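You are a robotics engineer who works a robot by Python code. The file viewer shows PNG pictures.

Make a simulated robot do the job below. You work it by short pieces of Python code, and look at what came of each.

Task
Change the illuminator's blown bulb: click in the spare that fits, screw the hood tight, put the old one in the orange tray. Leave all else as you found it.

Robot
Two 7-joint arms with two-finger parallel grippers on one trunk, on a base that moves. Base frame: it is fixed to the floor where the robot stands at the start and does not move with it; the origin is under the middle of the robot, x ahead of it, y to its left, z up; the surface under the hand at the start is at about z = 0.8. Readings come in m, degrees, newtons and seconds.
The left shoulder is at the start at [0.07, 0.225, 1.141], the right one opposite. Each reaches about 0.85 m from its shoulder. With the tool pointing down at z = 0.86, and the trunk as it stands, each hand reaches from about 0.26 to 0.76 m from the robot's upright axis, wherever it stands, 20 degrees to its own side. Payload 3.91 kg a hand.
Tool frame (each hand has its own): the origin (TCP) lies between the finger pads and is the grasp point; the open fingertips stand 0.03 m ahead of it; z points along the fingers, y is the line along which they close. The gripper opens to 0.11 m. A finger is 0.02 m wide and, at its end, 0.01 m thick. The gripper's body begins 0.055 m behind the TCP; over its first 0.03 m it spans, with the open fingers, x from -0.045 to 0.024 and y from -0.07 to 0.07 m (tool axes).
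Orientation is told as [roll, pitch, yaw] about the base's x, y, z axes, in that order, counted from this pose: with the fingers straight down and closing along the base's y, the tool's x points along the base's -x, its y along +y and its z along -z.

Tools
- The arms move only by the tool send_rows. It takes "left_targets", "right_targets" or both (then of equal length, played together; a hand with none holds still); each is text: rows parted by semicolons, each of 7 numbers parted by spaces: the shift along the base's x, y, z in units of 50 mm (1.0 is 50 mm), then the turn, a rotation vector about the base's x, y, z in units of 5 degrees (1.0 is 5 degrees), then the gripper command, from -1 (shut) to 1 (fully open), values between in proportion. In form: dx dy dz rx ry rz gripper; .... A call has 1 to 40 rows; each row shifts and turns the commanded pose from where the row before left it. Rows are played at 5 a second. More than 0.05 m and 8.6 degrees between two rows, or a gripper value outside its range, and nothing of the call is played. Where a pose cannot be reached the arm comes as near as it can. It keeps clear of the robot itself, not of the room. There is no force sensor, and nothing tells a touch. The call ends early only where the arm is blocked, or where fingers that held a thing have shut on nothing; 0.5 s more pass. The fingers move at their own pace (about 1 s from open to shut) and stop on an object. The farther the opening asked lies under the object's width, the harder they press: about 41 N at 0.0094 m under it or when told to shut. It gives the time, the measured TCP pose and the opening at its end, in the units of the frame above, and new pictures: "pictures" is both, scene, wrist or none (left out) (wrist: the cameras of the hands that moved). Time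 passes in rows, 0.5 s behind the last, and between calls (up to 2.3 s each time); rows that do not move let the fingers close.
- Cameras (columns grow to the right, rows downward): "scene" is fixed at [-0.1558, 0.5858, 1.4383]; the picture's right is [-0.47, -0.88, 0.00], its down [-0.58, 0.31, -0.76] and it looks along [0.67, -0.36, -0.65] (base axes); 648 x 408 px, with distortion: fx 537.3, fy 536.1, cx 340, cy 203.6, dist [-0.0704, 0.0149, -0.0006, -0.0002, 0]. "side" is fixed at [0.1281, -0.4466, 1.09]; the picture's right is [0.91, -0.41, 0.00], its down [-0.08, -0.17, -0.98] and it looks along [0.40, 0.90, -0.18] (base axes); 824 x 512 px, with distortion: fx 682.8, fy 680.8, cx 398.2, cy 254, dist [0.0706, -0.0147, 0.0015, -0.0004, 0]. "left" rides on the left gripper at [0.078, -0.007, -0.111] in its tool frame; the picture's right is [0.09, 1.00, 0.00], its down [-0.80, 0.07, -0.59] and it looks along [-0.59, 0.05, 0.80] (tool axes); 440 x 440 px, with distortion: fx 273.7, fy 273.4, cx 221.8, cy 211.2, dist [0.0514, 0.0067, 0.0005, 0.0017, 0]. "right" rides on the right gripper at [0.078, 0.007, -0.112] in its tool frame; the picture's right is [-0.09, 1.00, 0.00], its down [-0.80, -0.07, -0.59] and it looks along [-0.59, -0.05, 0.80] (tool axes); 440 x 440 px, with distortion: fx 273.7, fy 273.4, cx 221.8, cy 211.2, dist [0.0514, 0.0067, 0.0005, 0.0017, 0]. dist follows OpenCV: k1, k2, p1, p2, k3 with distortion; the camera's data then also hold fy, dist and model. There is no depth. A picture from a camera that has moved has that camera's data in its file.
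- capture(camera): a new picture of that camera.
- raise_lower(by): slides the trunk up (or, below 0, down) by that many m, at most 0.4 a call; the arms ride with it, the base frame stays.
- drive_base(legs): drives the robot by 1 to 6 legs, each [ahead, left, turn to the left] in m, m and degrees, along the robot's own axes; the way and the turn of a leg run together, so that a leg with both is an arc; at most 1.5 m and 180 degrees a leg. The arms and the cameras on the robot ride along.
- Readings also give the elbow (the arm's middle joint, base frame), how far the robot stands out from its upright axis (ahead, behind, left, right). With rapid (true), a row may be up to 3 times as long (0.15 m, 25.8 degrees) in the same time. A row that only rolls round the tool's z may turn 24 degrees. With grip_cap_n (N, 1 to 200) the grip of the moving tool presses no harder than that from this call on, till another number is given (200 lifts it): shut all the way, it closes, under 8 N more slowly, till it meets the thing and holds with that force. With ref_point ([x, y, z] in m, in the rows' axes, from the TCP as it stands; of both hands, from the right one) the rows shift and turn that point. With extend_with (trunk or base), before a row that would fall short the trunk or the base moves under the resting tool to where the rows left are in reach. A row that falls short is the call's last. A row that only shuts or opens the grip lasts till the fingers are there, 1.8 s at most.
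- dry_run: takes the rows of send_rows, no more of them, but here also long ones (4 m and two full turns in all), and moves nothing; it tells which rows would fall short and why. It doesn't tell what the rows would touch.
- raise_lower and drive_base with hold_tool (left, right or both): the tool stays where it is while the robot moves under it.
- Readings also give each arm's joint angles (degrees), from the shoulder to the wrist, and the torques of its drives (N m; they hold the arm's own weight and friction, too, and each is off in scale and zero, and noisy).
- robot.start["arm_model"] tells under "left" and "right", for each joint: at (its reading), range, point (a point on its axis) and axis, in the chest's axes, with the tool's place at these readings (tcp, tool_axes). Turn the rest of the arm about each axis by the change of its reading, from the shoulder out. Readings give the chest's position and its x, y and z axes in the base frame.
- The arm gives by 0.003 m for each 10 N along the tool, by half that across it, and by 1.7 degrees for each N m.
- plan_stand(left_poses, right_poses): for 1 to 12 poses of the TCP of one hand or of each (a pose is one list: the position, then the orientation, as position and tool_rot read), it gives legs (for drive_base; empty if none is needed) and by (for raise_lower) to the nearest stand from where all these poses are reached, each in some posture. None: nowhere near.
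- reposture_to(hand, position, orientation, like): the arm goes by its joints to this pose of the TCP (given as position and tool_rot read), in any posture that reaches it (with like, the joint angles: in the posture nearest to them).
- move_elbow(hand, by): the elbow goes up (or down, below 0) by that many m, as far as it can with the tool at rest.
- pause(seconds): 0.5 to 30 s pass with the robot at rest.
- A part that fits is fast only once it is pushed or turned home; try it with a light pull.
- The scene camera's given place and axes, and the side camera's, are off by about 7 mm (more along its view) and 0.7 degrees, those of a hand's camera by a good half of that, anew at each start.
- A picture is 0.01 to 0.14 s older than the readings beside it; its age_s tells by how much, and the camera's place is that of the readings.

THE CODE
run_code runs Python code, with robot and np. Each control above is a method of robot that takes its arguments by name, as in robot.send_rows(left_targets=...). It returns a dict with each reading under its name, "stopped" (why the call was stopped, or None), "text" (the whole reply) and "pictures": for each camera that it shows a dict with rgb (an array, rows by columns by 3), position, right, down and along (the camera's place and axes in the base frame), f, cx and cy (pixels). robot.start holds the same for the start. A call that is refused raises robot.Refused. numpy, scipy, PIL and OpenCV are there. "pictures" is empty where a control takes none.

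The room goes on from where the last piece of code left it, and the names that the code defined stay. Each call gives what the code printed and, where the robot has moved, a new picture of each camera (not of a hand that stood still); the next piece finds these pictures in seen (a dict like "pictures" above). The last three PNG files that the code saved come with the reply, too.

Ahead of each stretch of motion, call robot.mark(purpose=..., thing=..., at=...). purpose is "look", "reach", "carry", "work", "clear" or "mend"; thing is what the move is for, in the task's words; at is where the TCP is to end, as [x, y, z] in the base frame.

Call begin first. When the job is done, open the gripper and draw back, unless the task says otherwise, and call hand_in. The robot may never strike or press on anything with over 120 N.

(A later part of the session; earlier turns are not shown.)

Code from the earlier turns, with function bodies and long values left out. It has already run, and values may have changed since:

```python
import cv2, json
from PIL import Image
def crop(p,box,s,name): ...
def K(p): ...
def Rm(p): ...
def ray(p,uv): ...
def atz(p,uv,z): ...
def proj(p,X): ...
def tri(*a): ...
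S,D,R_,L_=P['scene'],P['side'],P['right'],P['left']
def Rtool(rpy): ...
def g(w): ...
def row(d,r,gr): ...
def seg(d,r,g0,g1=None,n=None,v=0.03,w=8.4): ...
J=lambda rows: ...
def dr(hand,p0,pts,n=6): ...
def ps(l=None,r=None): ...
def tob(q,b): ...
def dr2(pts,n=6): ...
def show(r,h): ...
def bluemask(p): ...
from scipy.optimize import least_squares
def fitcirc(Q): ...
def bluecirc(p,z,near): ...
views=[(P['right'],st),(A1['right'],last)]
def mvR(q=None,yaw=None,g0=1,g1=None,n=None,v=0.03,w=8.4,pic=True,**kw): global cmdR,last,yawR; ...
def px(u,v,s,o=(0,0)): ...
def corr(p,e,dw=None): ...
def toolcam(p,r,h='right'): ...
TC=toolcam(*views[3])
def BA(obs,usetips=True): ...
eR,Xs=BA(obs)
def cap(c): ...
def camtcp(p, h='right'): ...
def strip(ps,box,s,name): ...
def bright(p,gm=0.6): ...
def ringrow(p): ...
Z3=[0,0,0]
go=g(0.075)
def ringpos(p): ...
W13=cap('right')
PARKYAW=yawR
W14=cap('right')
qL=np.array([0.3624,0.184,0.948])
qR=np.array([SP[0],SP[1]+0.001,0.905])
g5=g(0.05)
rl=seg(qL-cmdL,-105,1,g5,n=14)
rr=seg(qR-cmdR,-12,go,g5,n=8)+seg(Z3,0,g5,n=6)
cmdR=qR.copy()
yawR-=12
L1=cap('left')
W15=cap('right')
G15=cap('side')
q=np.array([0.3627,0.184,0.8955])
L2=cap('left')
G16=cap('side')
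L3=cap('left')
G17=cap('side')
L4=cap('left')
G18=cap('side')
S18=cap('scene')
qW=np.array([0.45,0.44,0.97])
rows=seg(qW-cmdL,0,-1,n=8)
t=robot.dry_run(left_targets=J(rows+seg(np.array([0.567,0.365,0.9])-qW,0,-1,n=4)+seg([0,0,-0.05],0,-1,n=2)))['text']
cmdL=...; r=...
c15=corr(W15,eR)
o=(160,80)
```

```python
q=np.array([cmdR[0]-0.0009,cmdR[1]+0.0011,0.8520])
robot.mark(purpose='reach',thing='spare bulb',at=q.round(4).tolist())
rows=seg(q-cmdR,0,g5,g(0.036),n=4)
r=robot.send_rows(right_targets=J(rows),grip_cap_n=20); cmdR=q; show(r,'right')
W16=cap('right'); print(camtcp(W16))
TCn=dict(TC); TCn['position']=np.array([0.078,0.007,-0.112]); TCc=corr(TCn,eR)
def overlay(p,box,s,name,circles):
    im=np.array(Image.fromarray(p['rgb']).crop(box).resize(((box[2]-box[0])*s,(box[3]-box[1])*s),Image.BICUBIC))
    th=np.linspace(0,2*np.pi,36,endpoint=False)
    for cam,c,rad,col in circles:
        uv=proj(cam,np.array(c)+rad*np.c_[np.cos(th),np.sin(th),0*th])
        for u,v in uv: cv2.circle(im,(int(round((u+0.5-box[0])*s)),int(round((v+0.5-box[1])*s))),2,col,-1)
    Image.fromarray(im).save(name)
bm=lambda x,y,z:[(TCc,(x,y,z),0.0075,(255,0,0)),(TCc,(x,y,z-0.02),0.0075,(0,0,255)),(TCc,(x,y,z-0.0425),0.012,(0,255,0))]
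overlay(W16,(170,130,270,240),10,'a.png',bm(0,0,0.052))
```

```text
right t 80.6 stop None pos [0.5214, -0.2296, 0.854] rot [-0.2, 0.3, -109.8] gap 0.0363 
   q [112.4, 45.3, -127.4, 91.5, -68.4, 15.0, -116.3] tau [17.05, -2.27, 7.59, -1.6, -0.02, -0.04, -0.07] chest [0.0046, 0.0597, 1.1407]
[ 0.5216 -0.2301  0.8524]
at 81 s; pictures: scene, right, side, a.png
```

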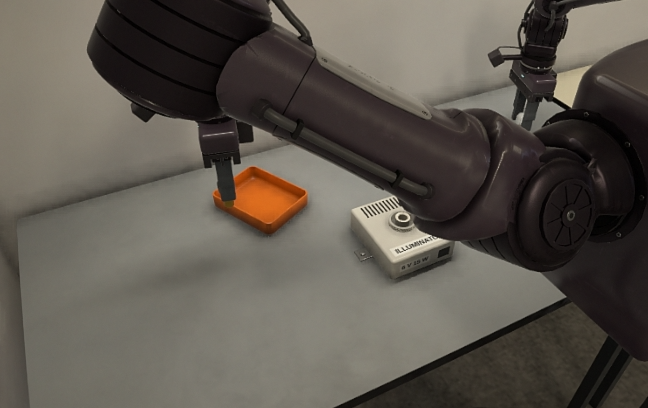

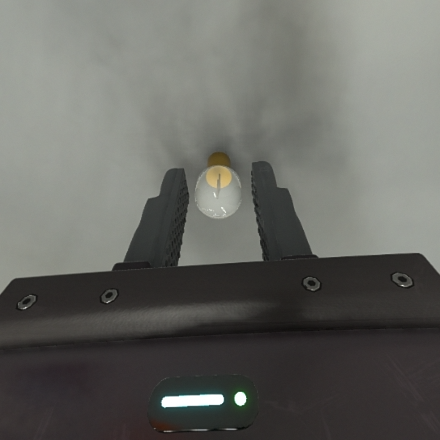

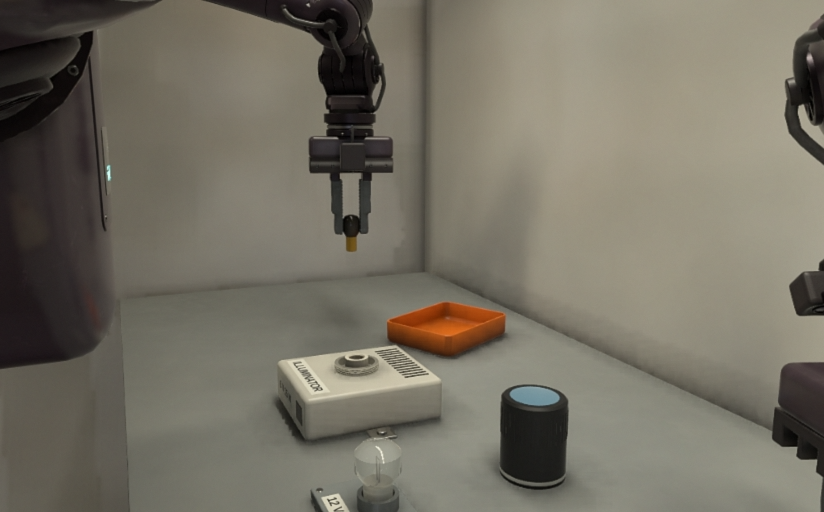

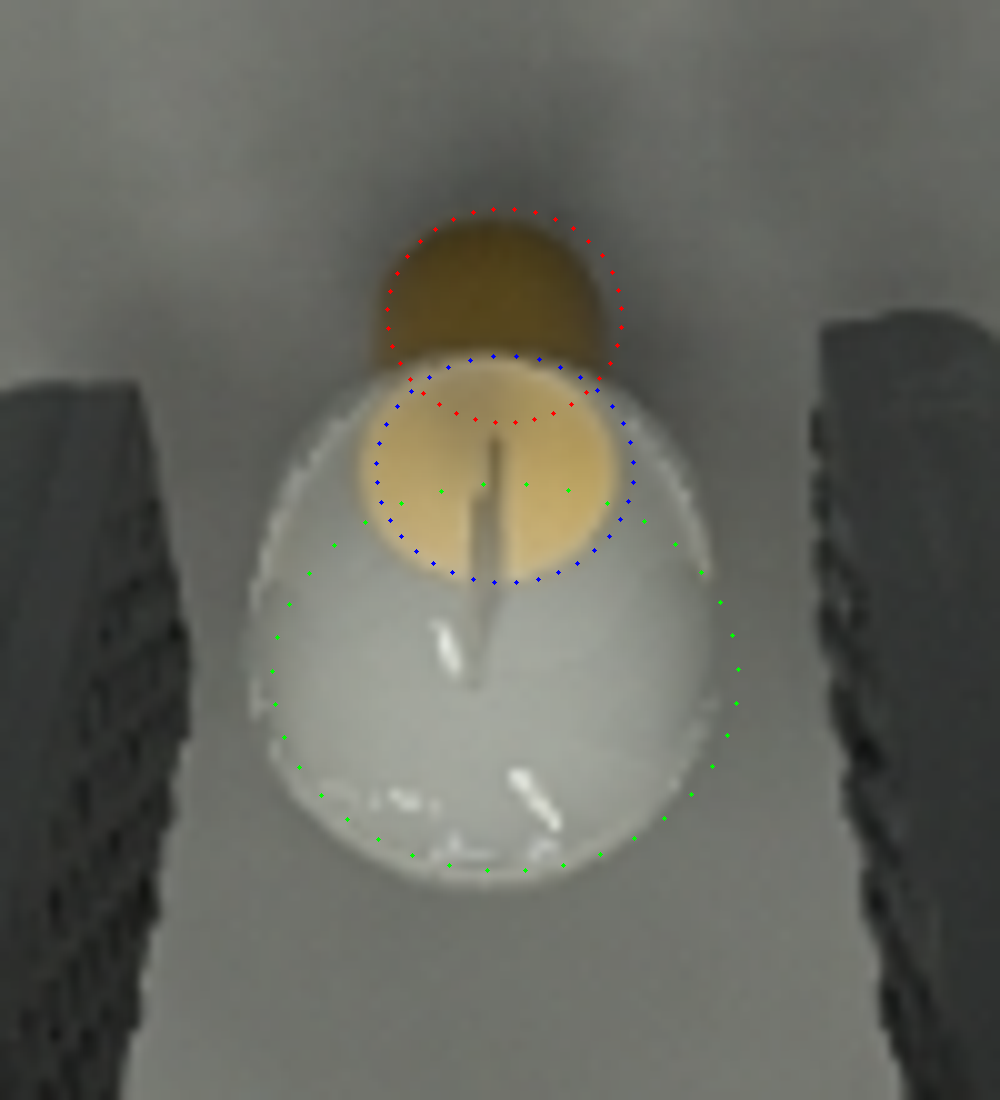

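```python
d=np.array([-0.0008,0.0003,0])
r=robot.send_rows(right_targets=J([row(d,Z3,g(0.036)),row(Z3,Z3,-1)]),grip_cap_n=20); cmdR=cmdR+d; show(r,'right')
W17=cap('right'); print(camtcp(W17))
overlay(W17,(170,130,270,240),8,'a.png',bm(0,0,0.052))
if not r['stopped'] and 0.0215<r['right_finger_gap']<0.026:
    SOCK=np.array([0.3619,0.1850,0.916])
    robot.mark(purpose='carry',thing='spare bulb',at=[0.362,0.184,0.896])
    pts=[cmdR+[0,0,0.025],np.array([0.505,-0.19,0.925]),np.array([0.475,-0.11,0.953]),np.array([0.395,0.10,0.953]),np.array([0.366,0.175,0.938]),SOCK]
    rows=[];p=cmdR.copy()
    for q,n in zip(pts,(2,2,2,5,3,2)): rows+=seg(q-p,0,-1,n=n); p=q
    t=robot.dry_run(right_targets=J(rows))['text']; print(t)
    if t.startswith('every'):
        r=robot.send_rows(right_targets=J(rows)); cmdR=SOCK.copy(); show(r,'right'); last=r
        W18=cap('right'); G19=cap('side'); S19=cap('scene'); print(camtcp(W18))
        overlay(W18,(170,100,270,230),8,'b.png',bm(0,0,0.052)); strip([G18,G19],(320,280,395,385),9,'c.png')
```

```text
right t 82.5 stop None pos [0.5196, -0.2303, 0.8538] rot [-0.2, 0.2, -109.8] gap 0.0234 
   q [112.5, 45.5, -127.4, 91.7, -68.5, 15.0, -116.3] tau [16.47, -2.33, 7.19, -1.69, -0.04, -0.04, -0.1] chest [0.0043, 0.0603, 1.1407]
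[ 0.5194 -0.2299  0.8525]
every row is in reach
right t 86.9 stop None pos [0.3627, 0.1834, 0.9186] rot [-0.2, 0.1, -109.7] gap 0.0234 
   q [115.7, -8.9, -105.0, 94.1, -68.8, 24.0, -56.1] tau [13.39, 5.01, 7.12, -2.85, 0.12, -0.04, -0.06] chest [0.0039, 0.0626, 1.1404]
[0.3625 0.1833 0.9169]
at 87 s; pictures: scene, right, side, a.png, b.png, c.png
```

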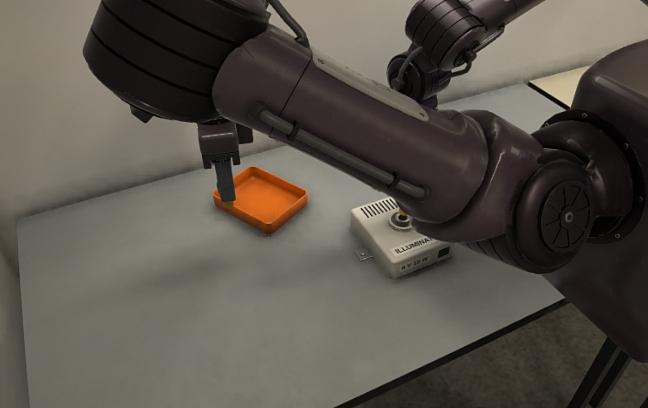

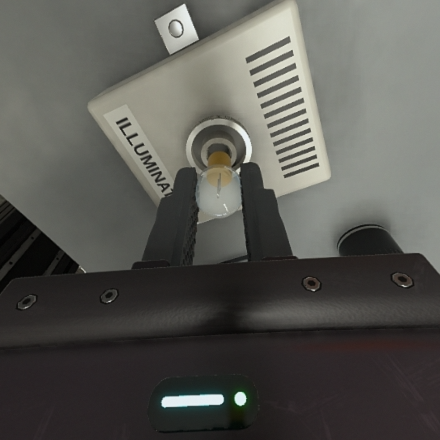

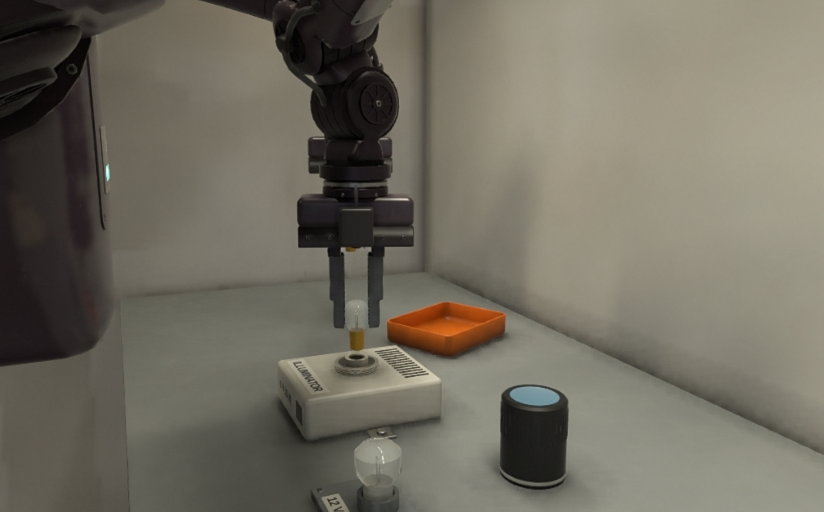

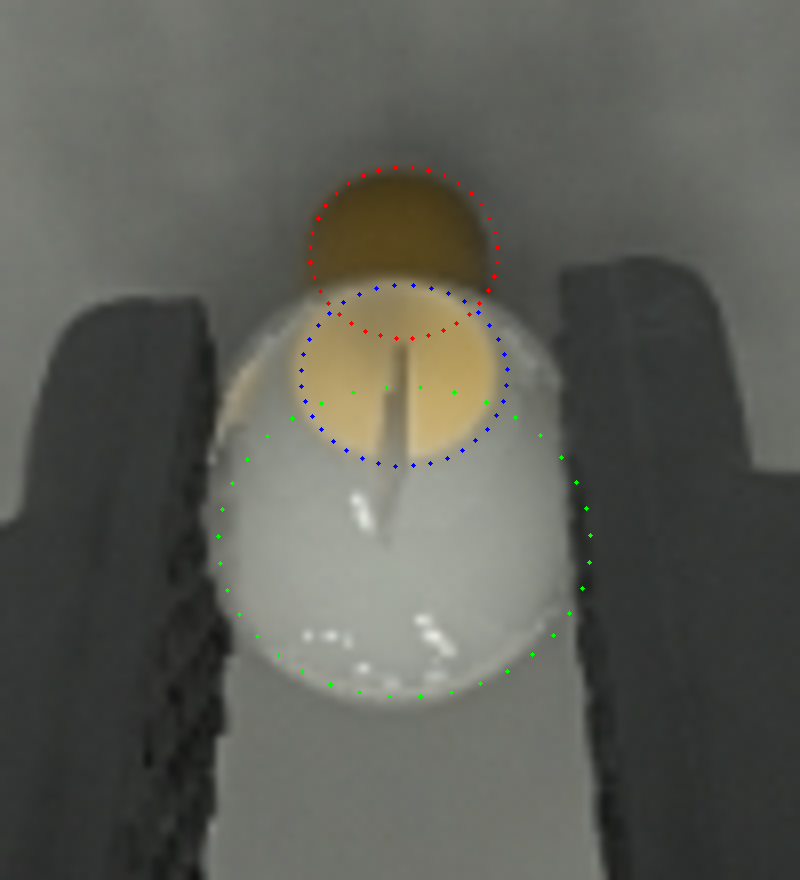

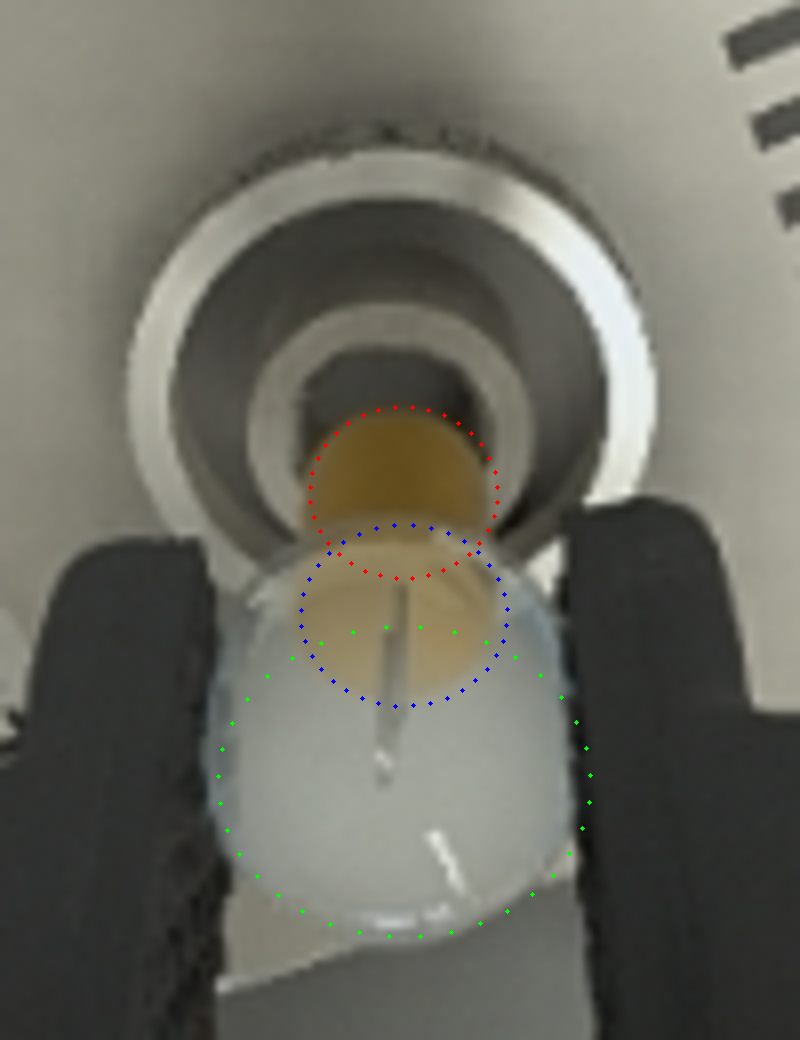

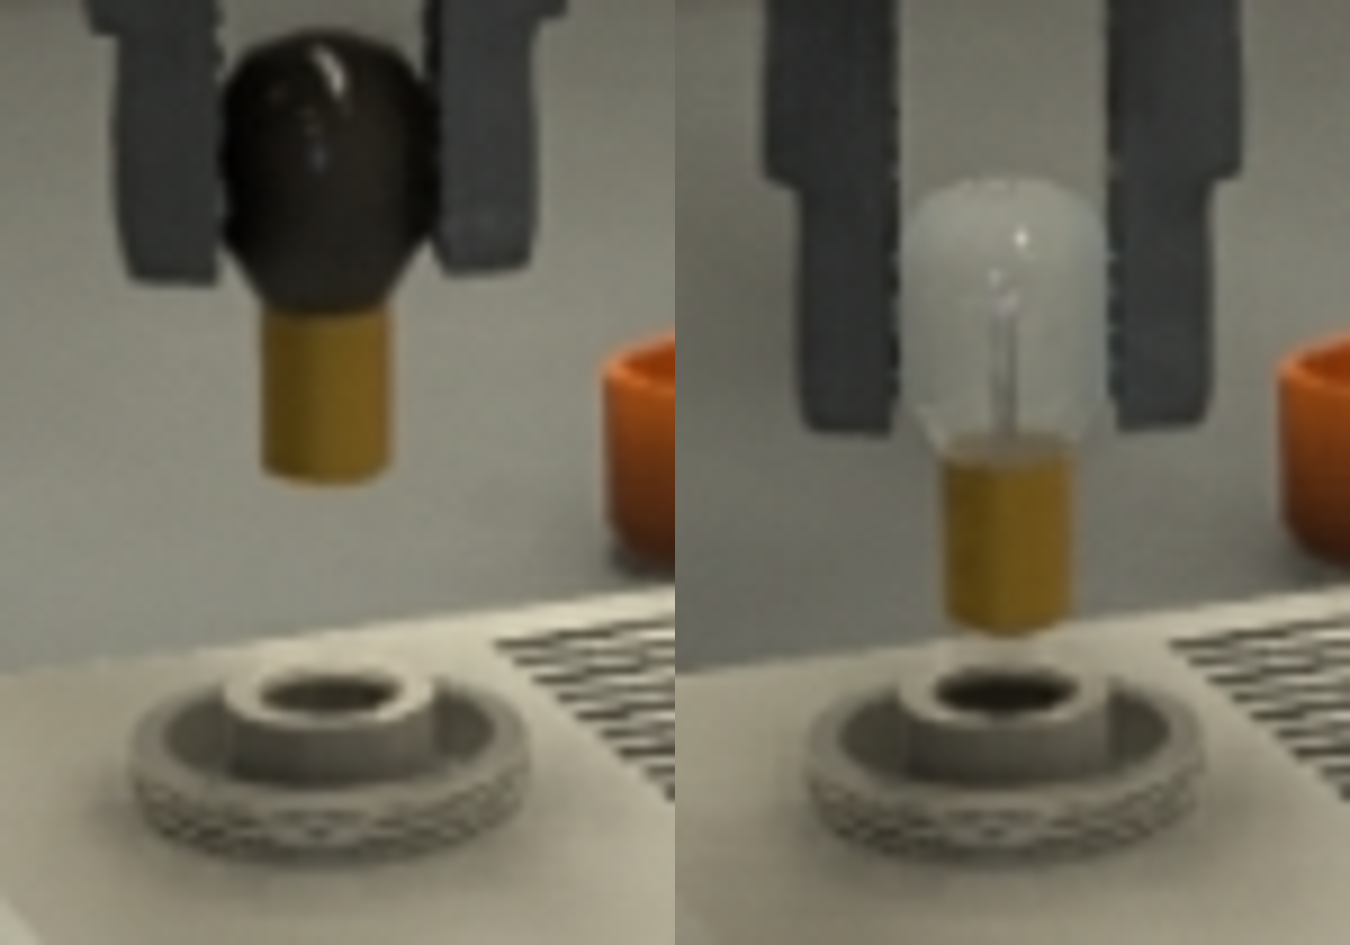

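```python
c18=corr(W18,eR); Rt=Rtool([0,0,yawR]); tx,ty=Rt[:,0],Rt[:,1]
Sk=np.array([0.3624,0.1835,0.856]); rb,rs=0.0075,0.0081
def f(d):
    B=Sk+d
    a=proj(c18,B+rb*tx)[0]-proj(c18,Sk+rs*tx)[0]
    b=proj(D,B-rb*tx)[0]-proj(D,Sk-rs*tx)[0]
    return np.r_[a-np.array([398-392,410-345])/8, b-np.array([1009-1005,636-716])/9]
s=least_squares(f,[0,0,0.01],x_scale=0.001); print(s.x,s.fun,'tool x,y',s.x@tx,s.x@ty)
print('bore',np.linalg.norm(atz(c18,px(297,430,8,(170,100)),0.856)-atz(c18,px(489,430,8,(170,100)),0.856)))
strip([S18,S19],(380,195,425,235),16,'a.png')
```

```text
[ 0.0001 -0.0009  0.0095] [ 0.065  -0.0047 -0.1055 -0.0026] tool x,y -0.0007995643734427815 0.0004341220515252285
bore 0.01590674411244374
at 87 s; pictures: a.png
```

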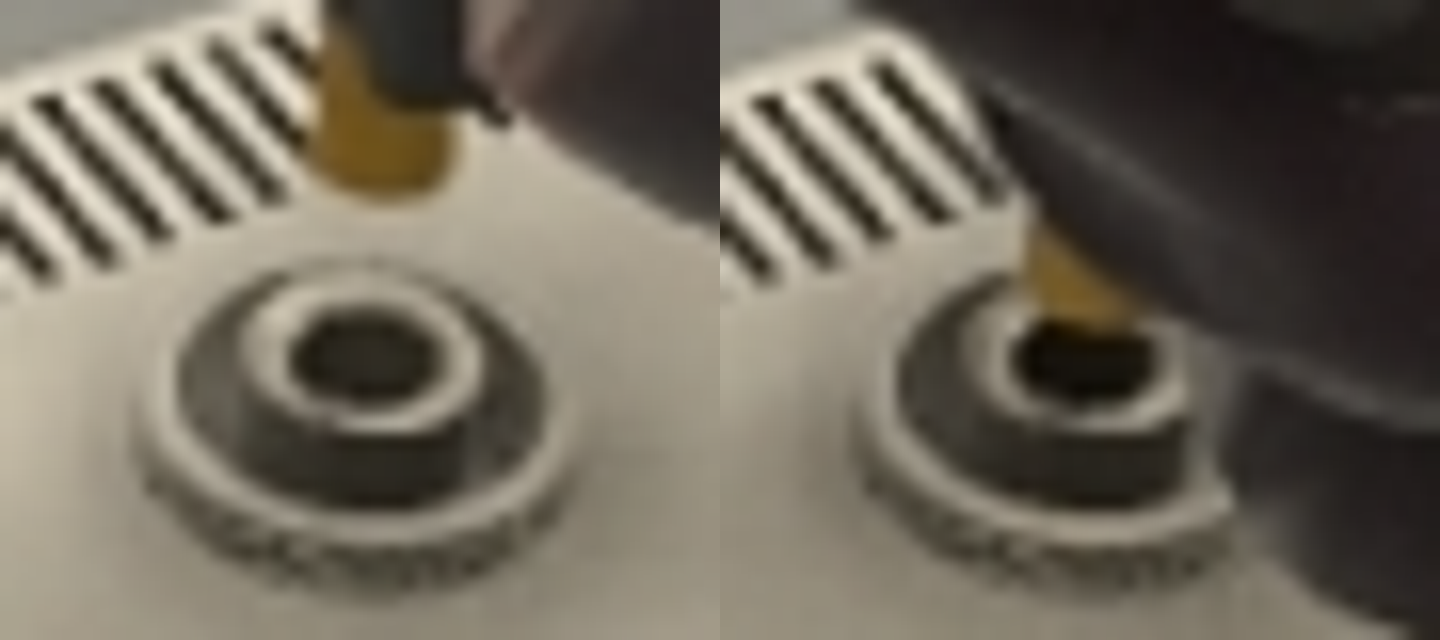

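```python
r=mvR(cmdR+[-0.0002,0.0008,-0.008],g0=-1,n=2,pic=False)
W19=cap('right'); G20=cap('side'); S20=cap('scene'); print(camtcp(W19))
crop(bright(W19,0.8),(190,125,250,185),16,'a.png'); crop(G20,(330,325,385,380),18,'b.png'); crop(S20,(380,195,425,235),20,'c.png')
```

```text
right t 87.6 stop None pos [0.3628, 0.1856, 0.9103] rot [-0.2, 0.1, -109.7] gap 0.0234 
   q [114.9, -9.4, -105.7, 93.8, -68.2, 23.1, -55.9] tau [13.99, 4.63, 7.36, -2.74, 0.12, -0.05, -0.04] chest [0.004, 0.0627, 1.1404]
[0.3621 0.1843 0.908 ]
at 88 s; pictures: scene, right, side, a.png, b.png, c.png
```

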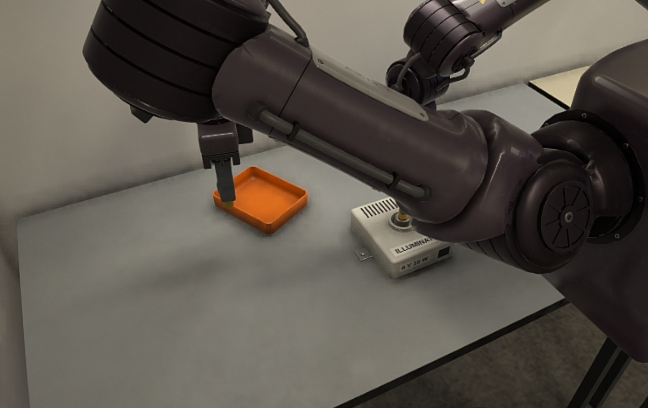

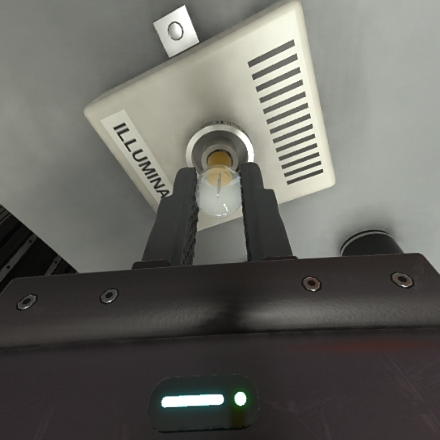

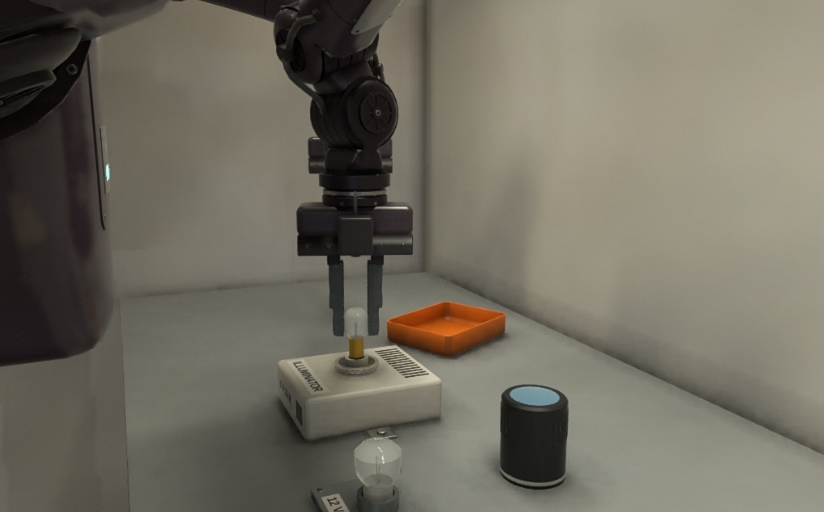

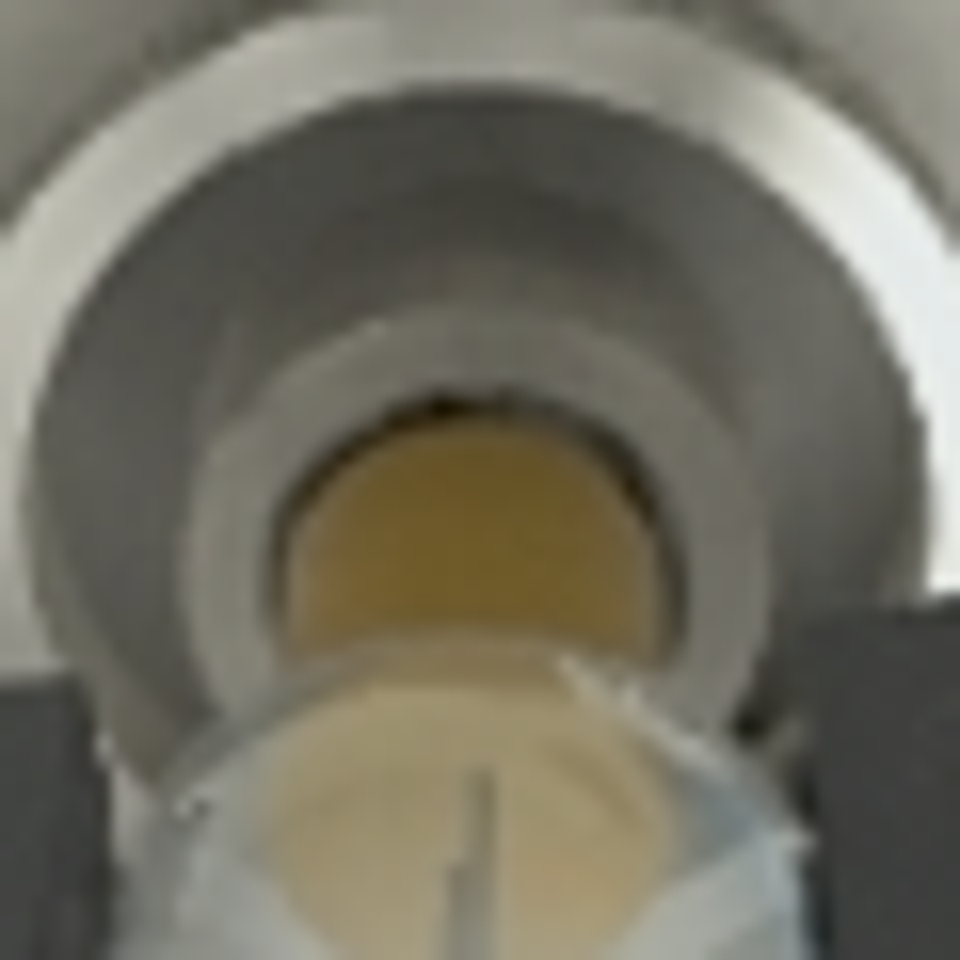

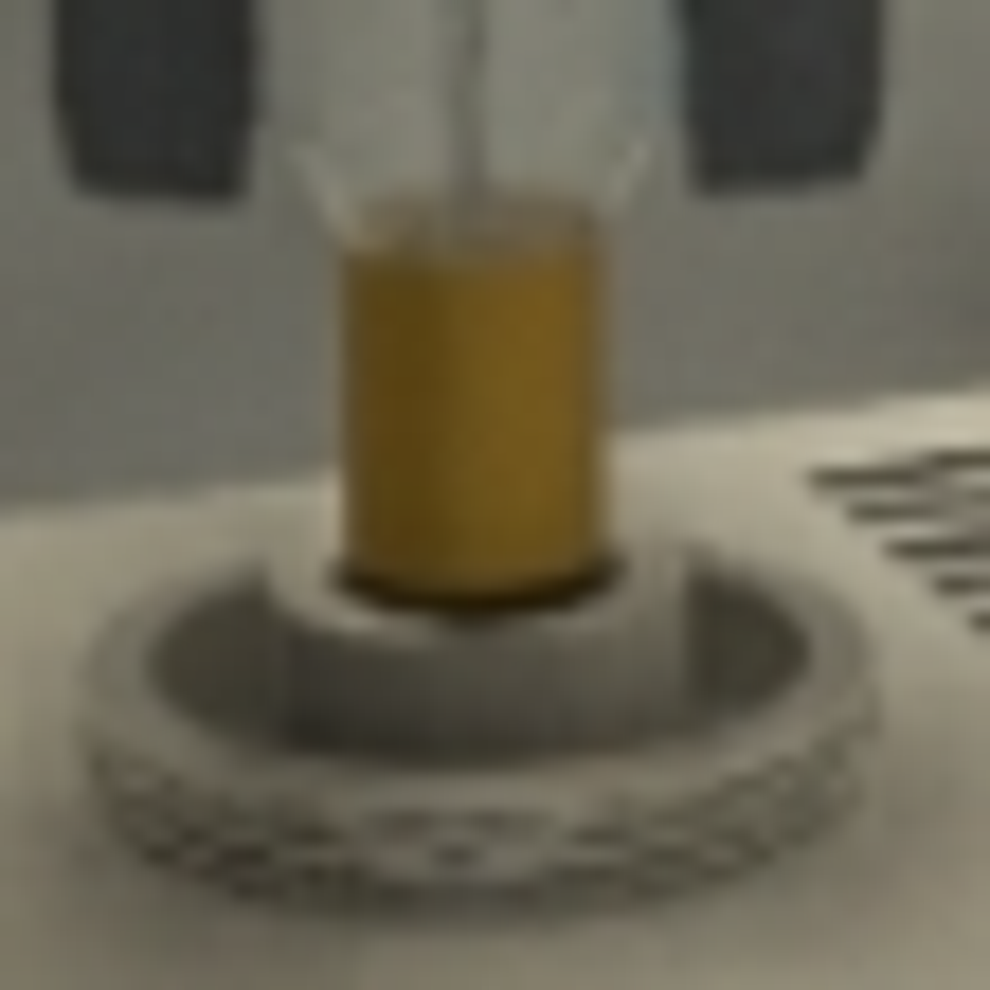

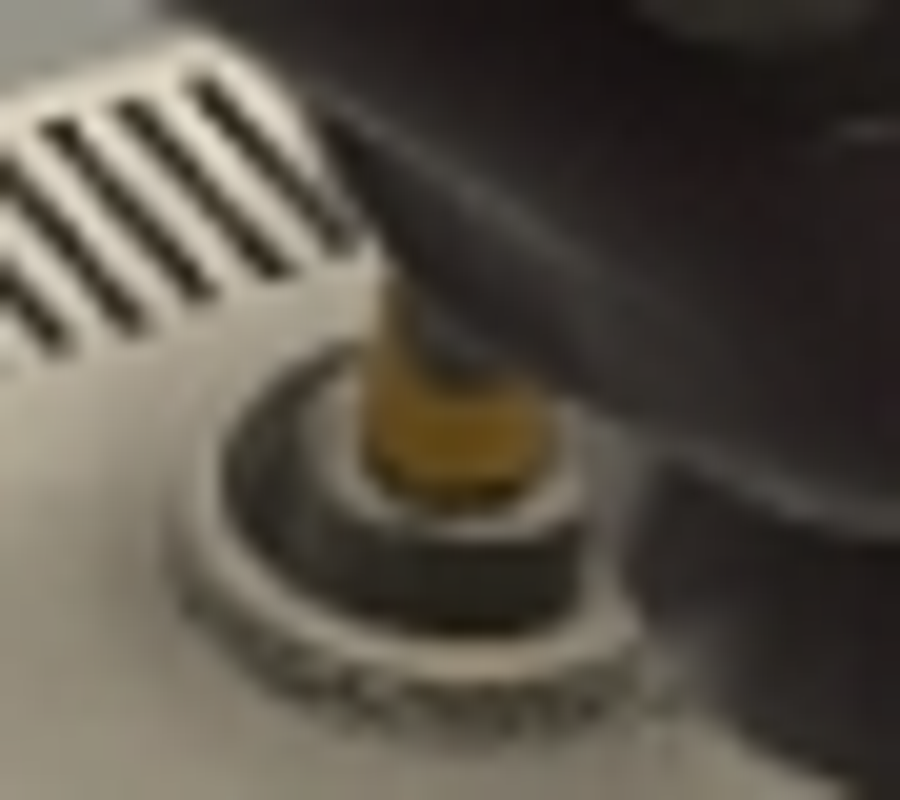

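```python
def tiprow(p,c=(336,342)):
    a=p['rgb'][315:352,c[0]:c[1]].astype(float).mean((1,2)); th=a[:8].mean()+20
    for i in range(8,len(a)-1):
        if a[i]<th<=a[i+1]: return round(315+i+(th-a[i])/(a[i+1]-a[i]),2)
def brass(p):
    a=p['rgb'][335:364,351:361].astype(float).mean(1); return (a[:,0]-a[:,2]).round(0)
robot.mark(purpose='work',thing='spare bulb',at=[0.362,0.184,0.896])
t0=tiprow(G20)
r=mvR(cmdR+[0.0001,0,-0.006],g0=-1,n=3,pic=False); G21=cap('side'); t1=tiprow(G21); print(t0,t1)
if t1-t0>4:
    r=mvR(cmdR+[0,0,-0.013],g0=-1,n=7,pic=False)
G22=cap('side'); W22=cap('right'); print(tiprow(G22),camtcp(W22),cmdR)
print(brass(G15)); print(brass(G22))
strip([G16,G22],(320,290,395,385),9,'a.png'); overlay(W22,(170,130,270,240),8,'b.png',bm(0,0,0.052))
```

```text
right t 88.5 stop None pos [0.3643, 0.1847, 0.9048] rot [-0.3, 0.0, -109.7] gap 0.0234 
   q [114.3, -9.6, -106.2, 93.6, -67.8, 22.6, -56.0] tau [13.55, 4.18, 7.27, -3.29, 0.23, -0.11, -0.11] chest [0.0038, 0.0625, 1.1404]
335.49 340.52
right t 90.1 stop None pos [0.3623, 0.1841, 0.8976] rot [-0.1, 0.0, -109.9] gap 0.0234 
   q [113.4, -10.0, -107.0, 93.4, -67.3, 21.7, -55.9] tau [9.06, 1.14, 3.93, -1.65, 0.76, -0.29, -0.06] chest [0.0031, 0.0614, 1.1404]
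347.81 [0.3621 0.1846 0.8956] [0.3618 0.1858 0.889 ]
[ 7.  7.  8.  8.  8.  8.  8.  9.  9.  8.  9.  9.  8.  8. 10. 18. 35. 56.
 70. 75. 74. 71. 66. 55. 39. 25. 17. 15. 14.]
[11. 12. 12. 12. 12. 12. 13. 13. 13. 14. 14. 16. 19. 23. 27. 32. 42. 55.
 66. 71. 71. 68. 62. 51. 37. 24. 17. 14. 13.]
at 90 s; pictures: scene, right, side, a.png, b.png
```

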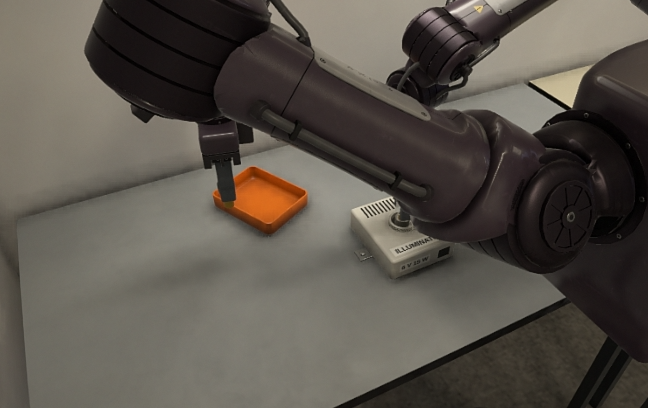

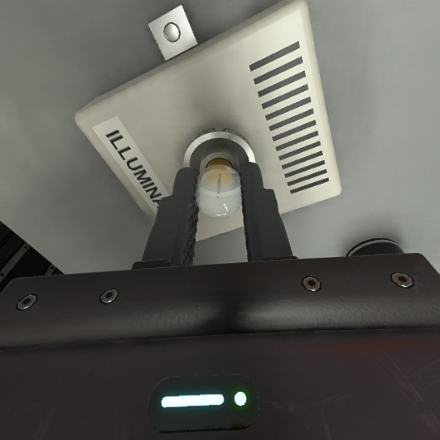

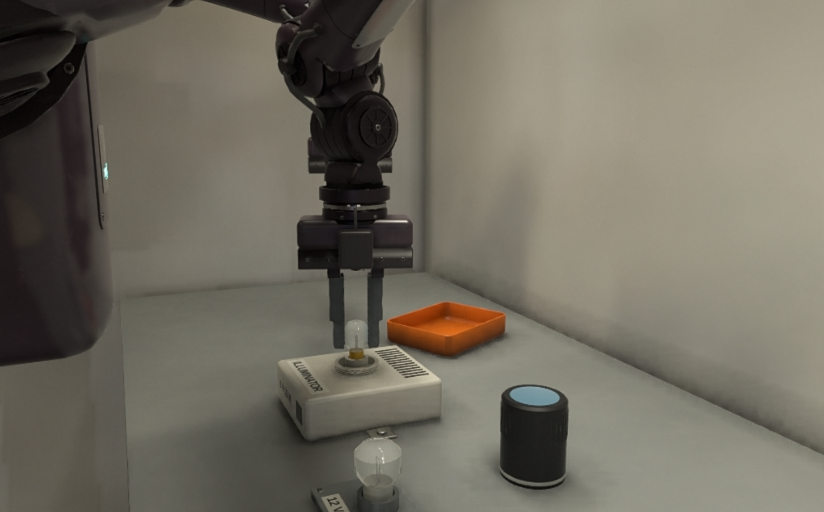

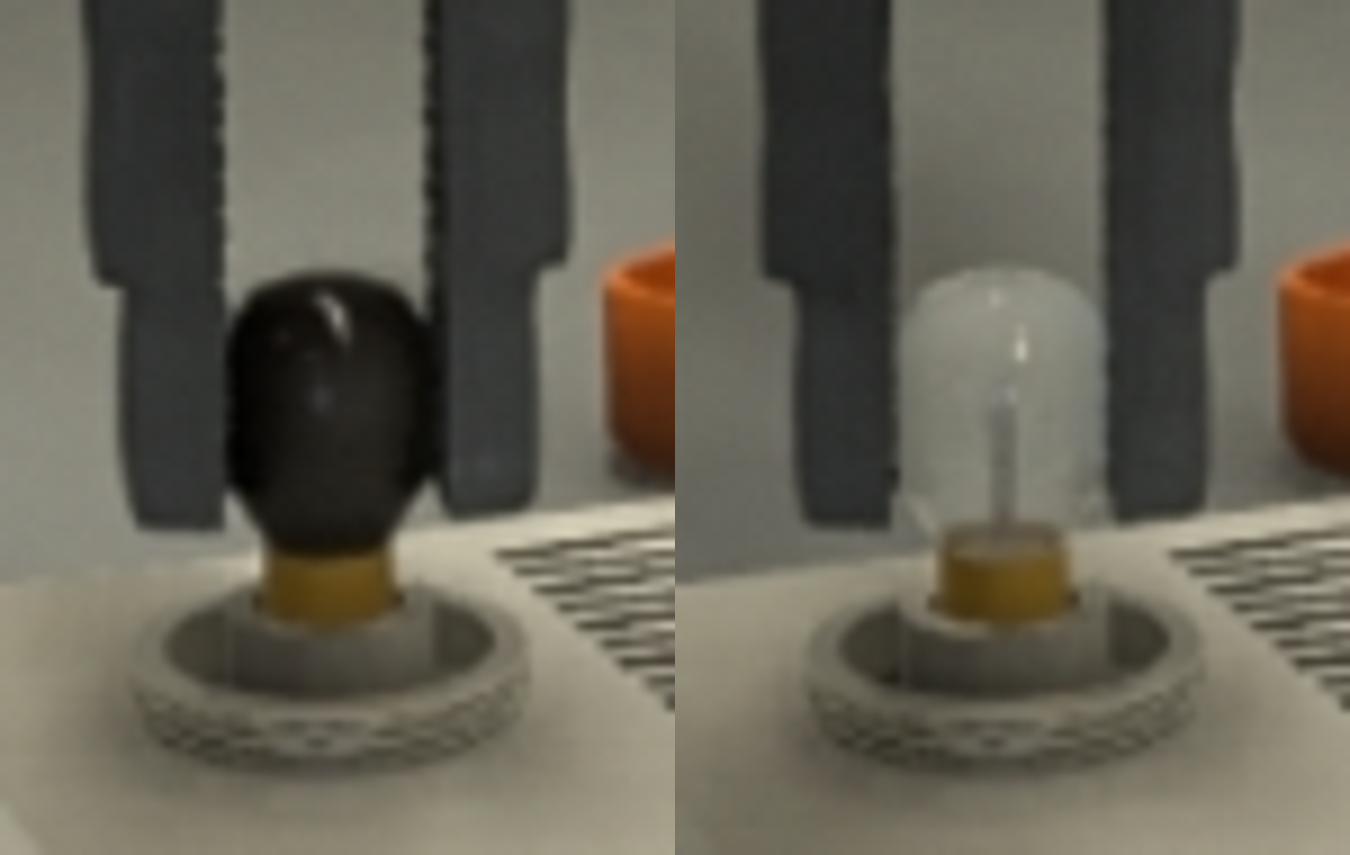

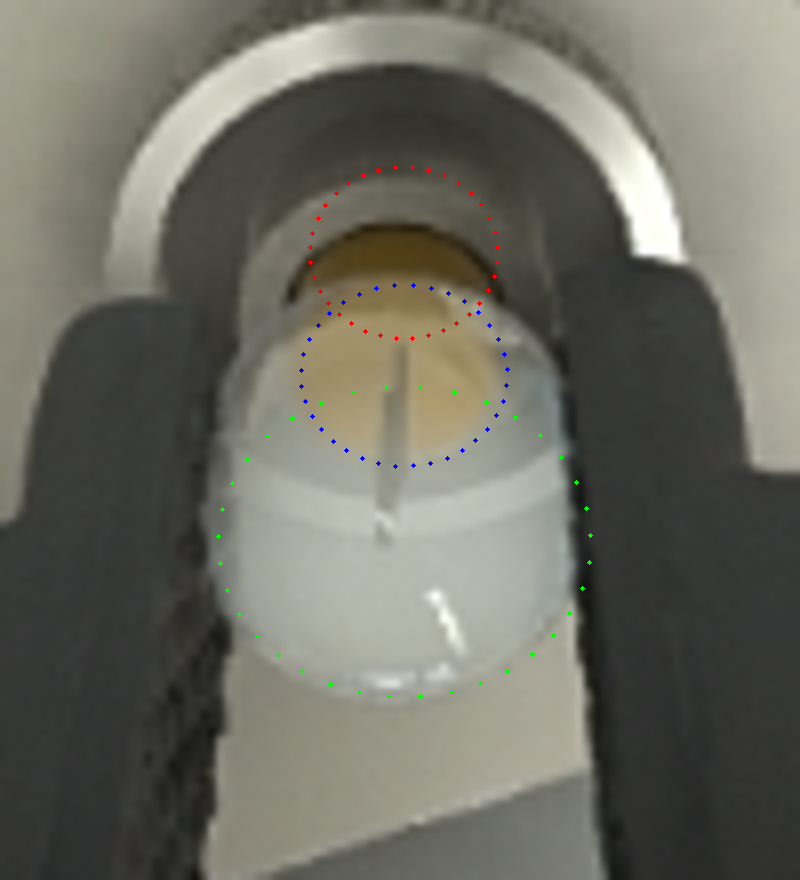

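```python
r=mvR([cmdR[0],cmdR[1],0.8962],g0=-1,n=4,pic=False)
G23=cap('side'); W23=cap('right'); print(tiprow(G22),tiprow(G23),camtcp(W23),cmdR)
print(brass(G22)); print(brass(G23))
strip([G22,G23],(320,290,395,385),9,'a.png')
```

```text
right t 91.1 stop None pos [0.3624, 0.1841, 0.8976] rot [-0.2, 0.0, -109.9] gap 0.0234 
   q [113.5, -9.8, -106.8, 93.7, -67.4, 21.7, -55.7] tau [15.94, 5.82, 8.26, -3.72, -0.03, -0.37, -0.1] chest [0.0034, 0.0623, 1.1399]
347.81 347.8 [0.3622 0.1846 0.8956] [0.3618 0.1858 0.8962]
[11. 12. 12. 12. 12. 12. 13. 13. 13. 14. 14. 16. 19. 23. 27. 32. 42. 55.
 66. 71. 71. 68. 62. 51. 37. 24. 17. 14. 13.]
[12. 12. 12. 12. 12. 12. 13. 13. 14. 14. 14. 16. 19. 23. 27. 32. 42. 55.
 66. 71. 71. 69. 63. 51. 36. 23. 16. 14. 13.]
at 91 s; pictures: scene, side, a.png
```

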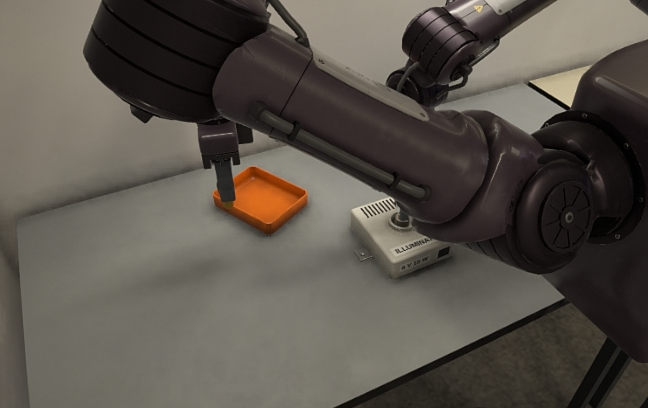

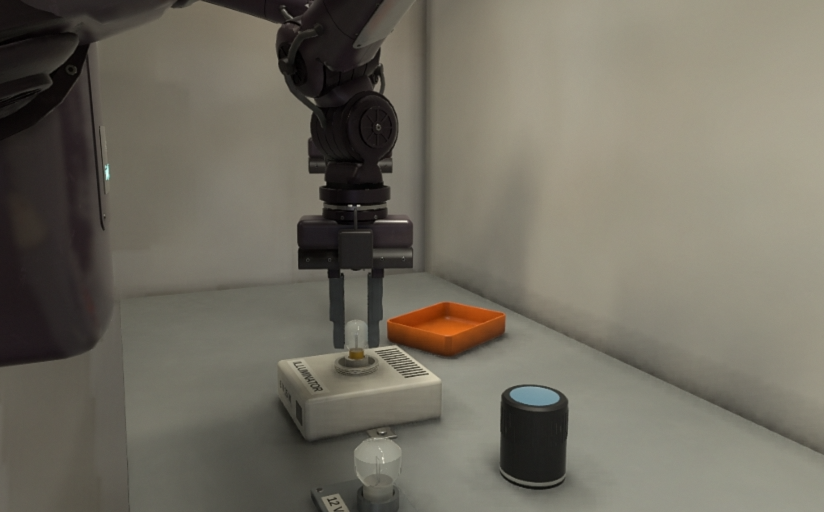

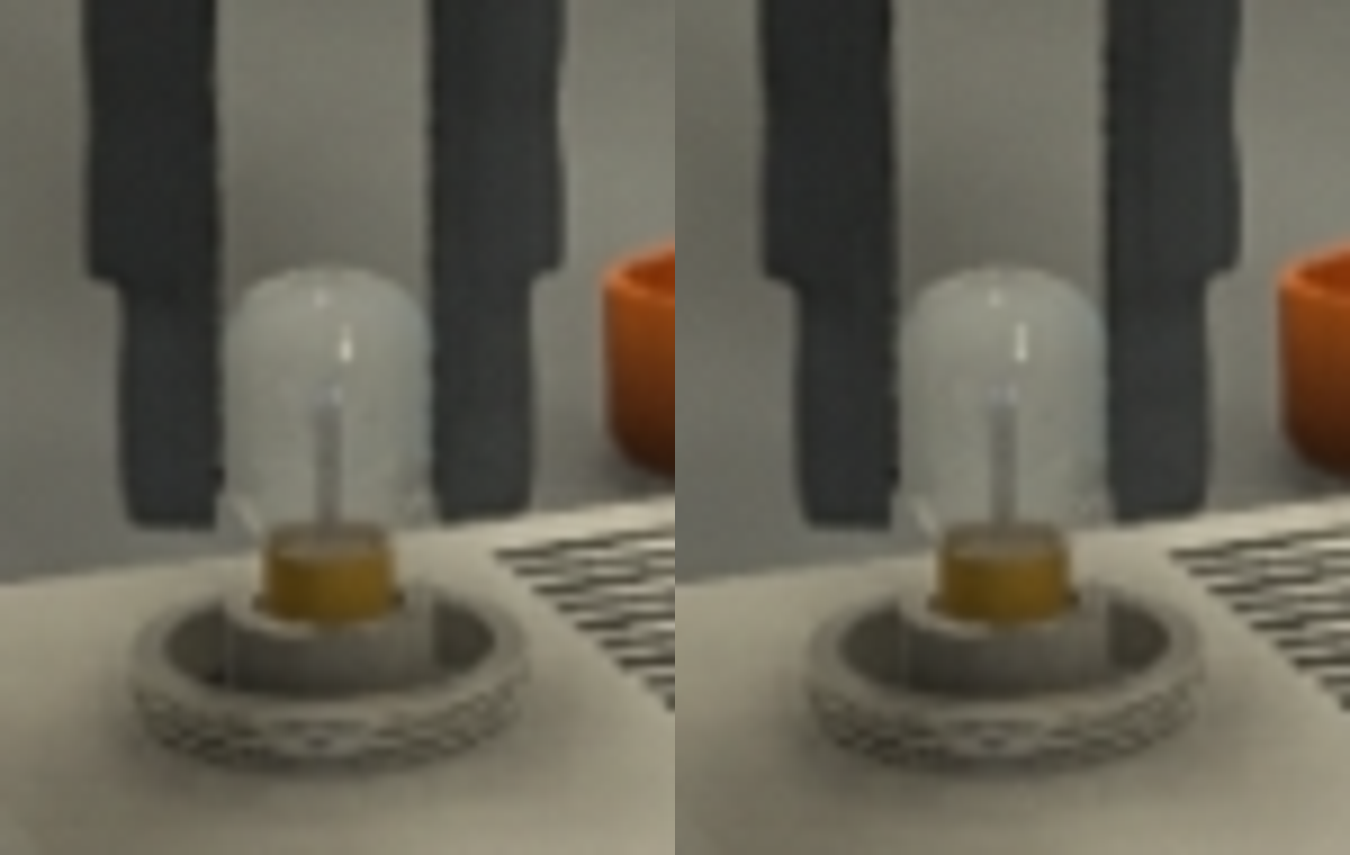

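```python
robot.mark(purpose='clear',thing='spare bulb',at=[0.362,0.184,0.945])
q1=np.array([cmdR[0],cmdR[1],0.8942]); q2=np.array([cmdR[0],cmdR[1],0.943])
rows=[row(q1-cmdR,Z3,-1),row(Z3,Z3,g5)]+seg(q2-q1,0,g5,go,n=3)
r=robot.send_rows(right_targets=J(rows)); cmdR=q2; show(r,'right')
G24=cap('side'); strip([G15,G24],(320,290,395,385),9,'a.png'); print(brass(G24))
robot.mark(purpose='reach',thing='hood',at=[0.45,0,0.853])
q3=np.array([0.45,0,0.92]); q4=np.array([0.45,0,0.8522])
rows=seg(q3-cmdR,PARKYAW-yawR,go,g(0.08),n=7)+seg(q4-q3,0,g(0.08),go,n=4)
t=robot.dry_run(right_targets=J(rows))['text']; print(t)
if t.startswith('every') and not r['stopped']:
    r=robot.send_rows(right_targets=J(rows+[row(Z3,Z3,-1)]),grip_cap_n=200); cmdR=q4; yawR=PARKYAW; show(r,'right')
    W25=cap('right'); print(camtcp(W25)); strip([bright(W13),bright(W25)],(150,105,290,270),5,'b.png')
```

```text
right t 92.9 stop None pos [0.3636, 0.1845, 0.9431] rot [-0.2, -0.2, -109.9] gap 0.0752 
   q [118.2, -8.4, -102.6, 93.5, -71.2, 26.8, -56.9] tau [13.54, 4.66, 6.81, -3.65, -0.04, 0.11, -0.11] chest [0.0034, 0.0623, 1.1402]
[11. 12. 13. 12. 13. 12. 13. 13. 14. 14. 15. 16. 19. 24. 29. 35. 45. 59.
 71. 76. 75. 72. 66. 54. 39. 26. 18. 15. 14.]
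every row is in reach
right t 96.8 stop None pos [0.4501, -0.0027, 0.8538] rot [-0.1, 0.0, -68.1] gap 0.0526 
   q [116.2, 16.2, -126.0, 104.2, -56.9, 17.7, -116.7] tau [16.23, 0.75, 6.97, -2.39, -0.01, 0.02, -0.04] chest [0.0049, 0.0613, 1.1407]
[ 0.4513 -0.0017  0.853 ]
at 97 s; pictures: scene, right, side, a.png, b.png
```

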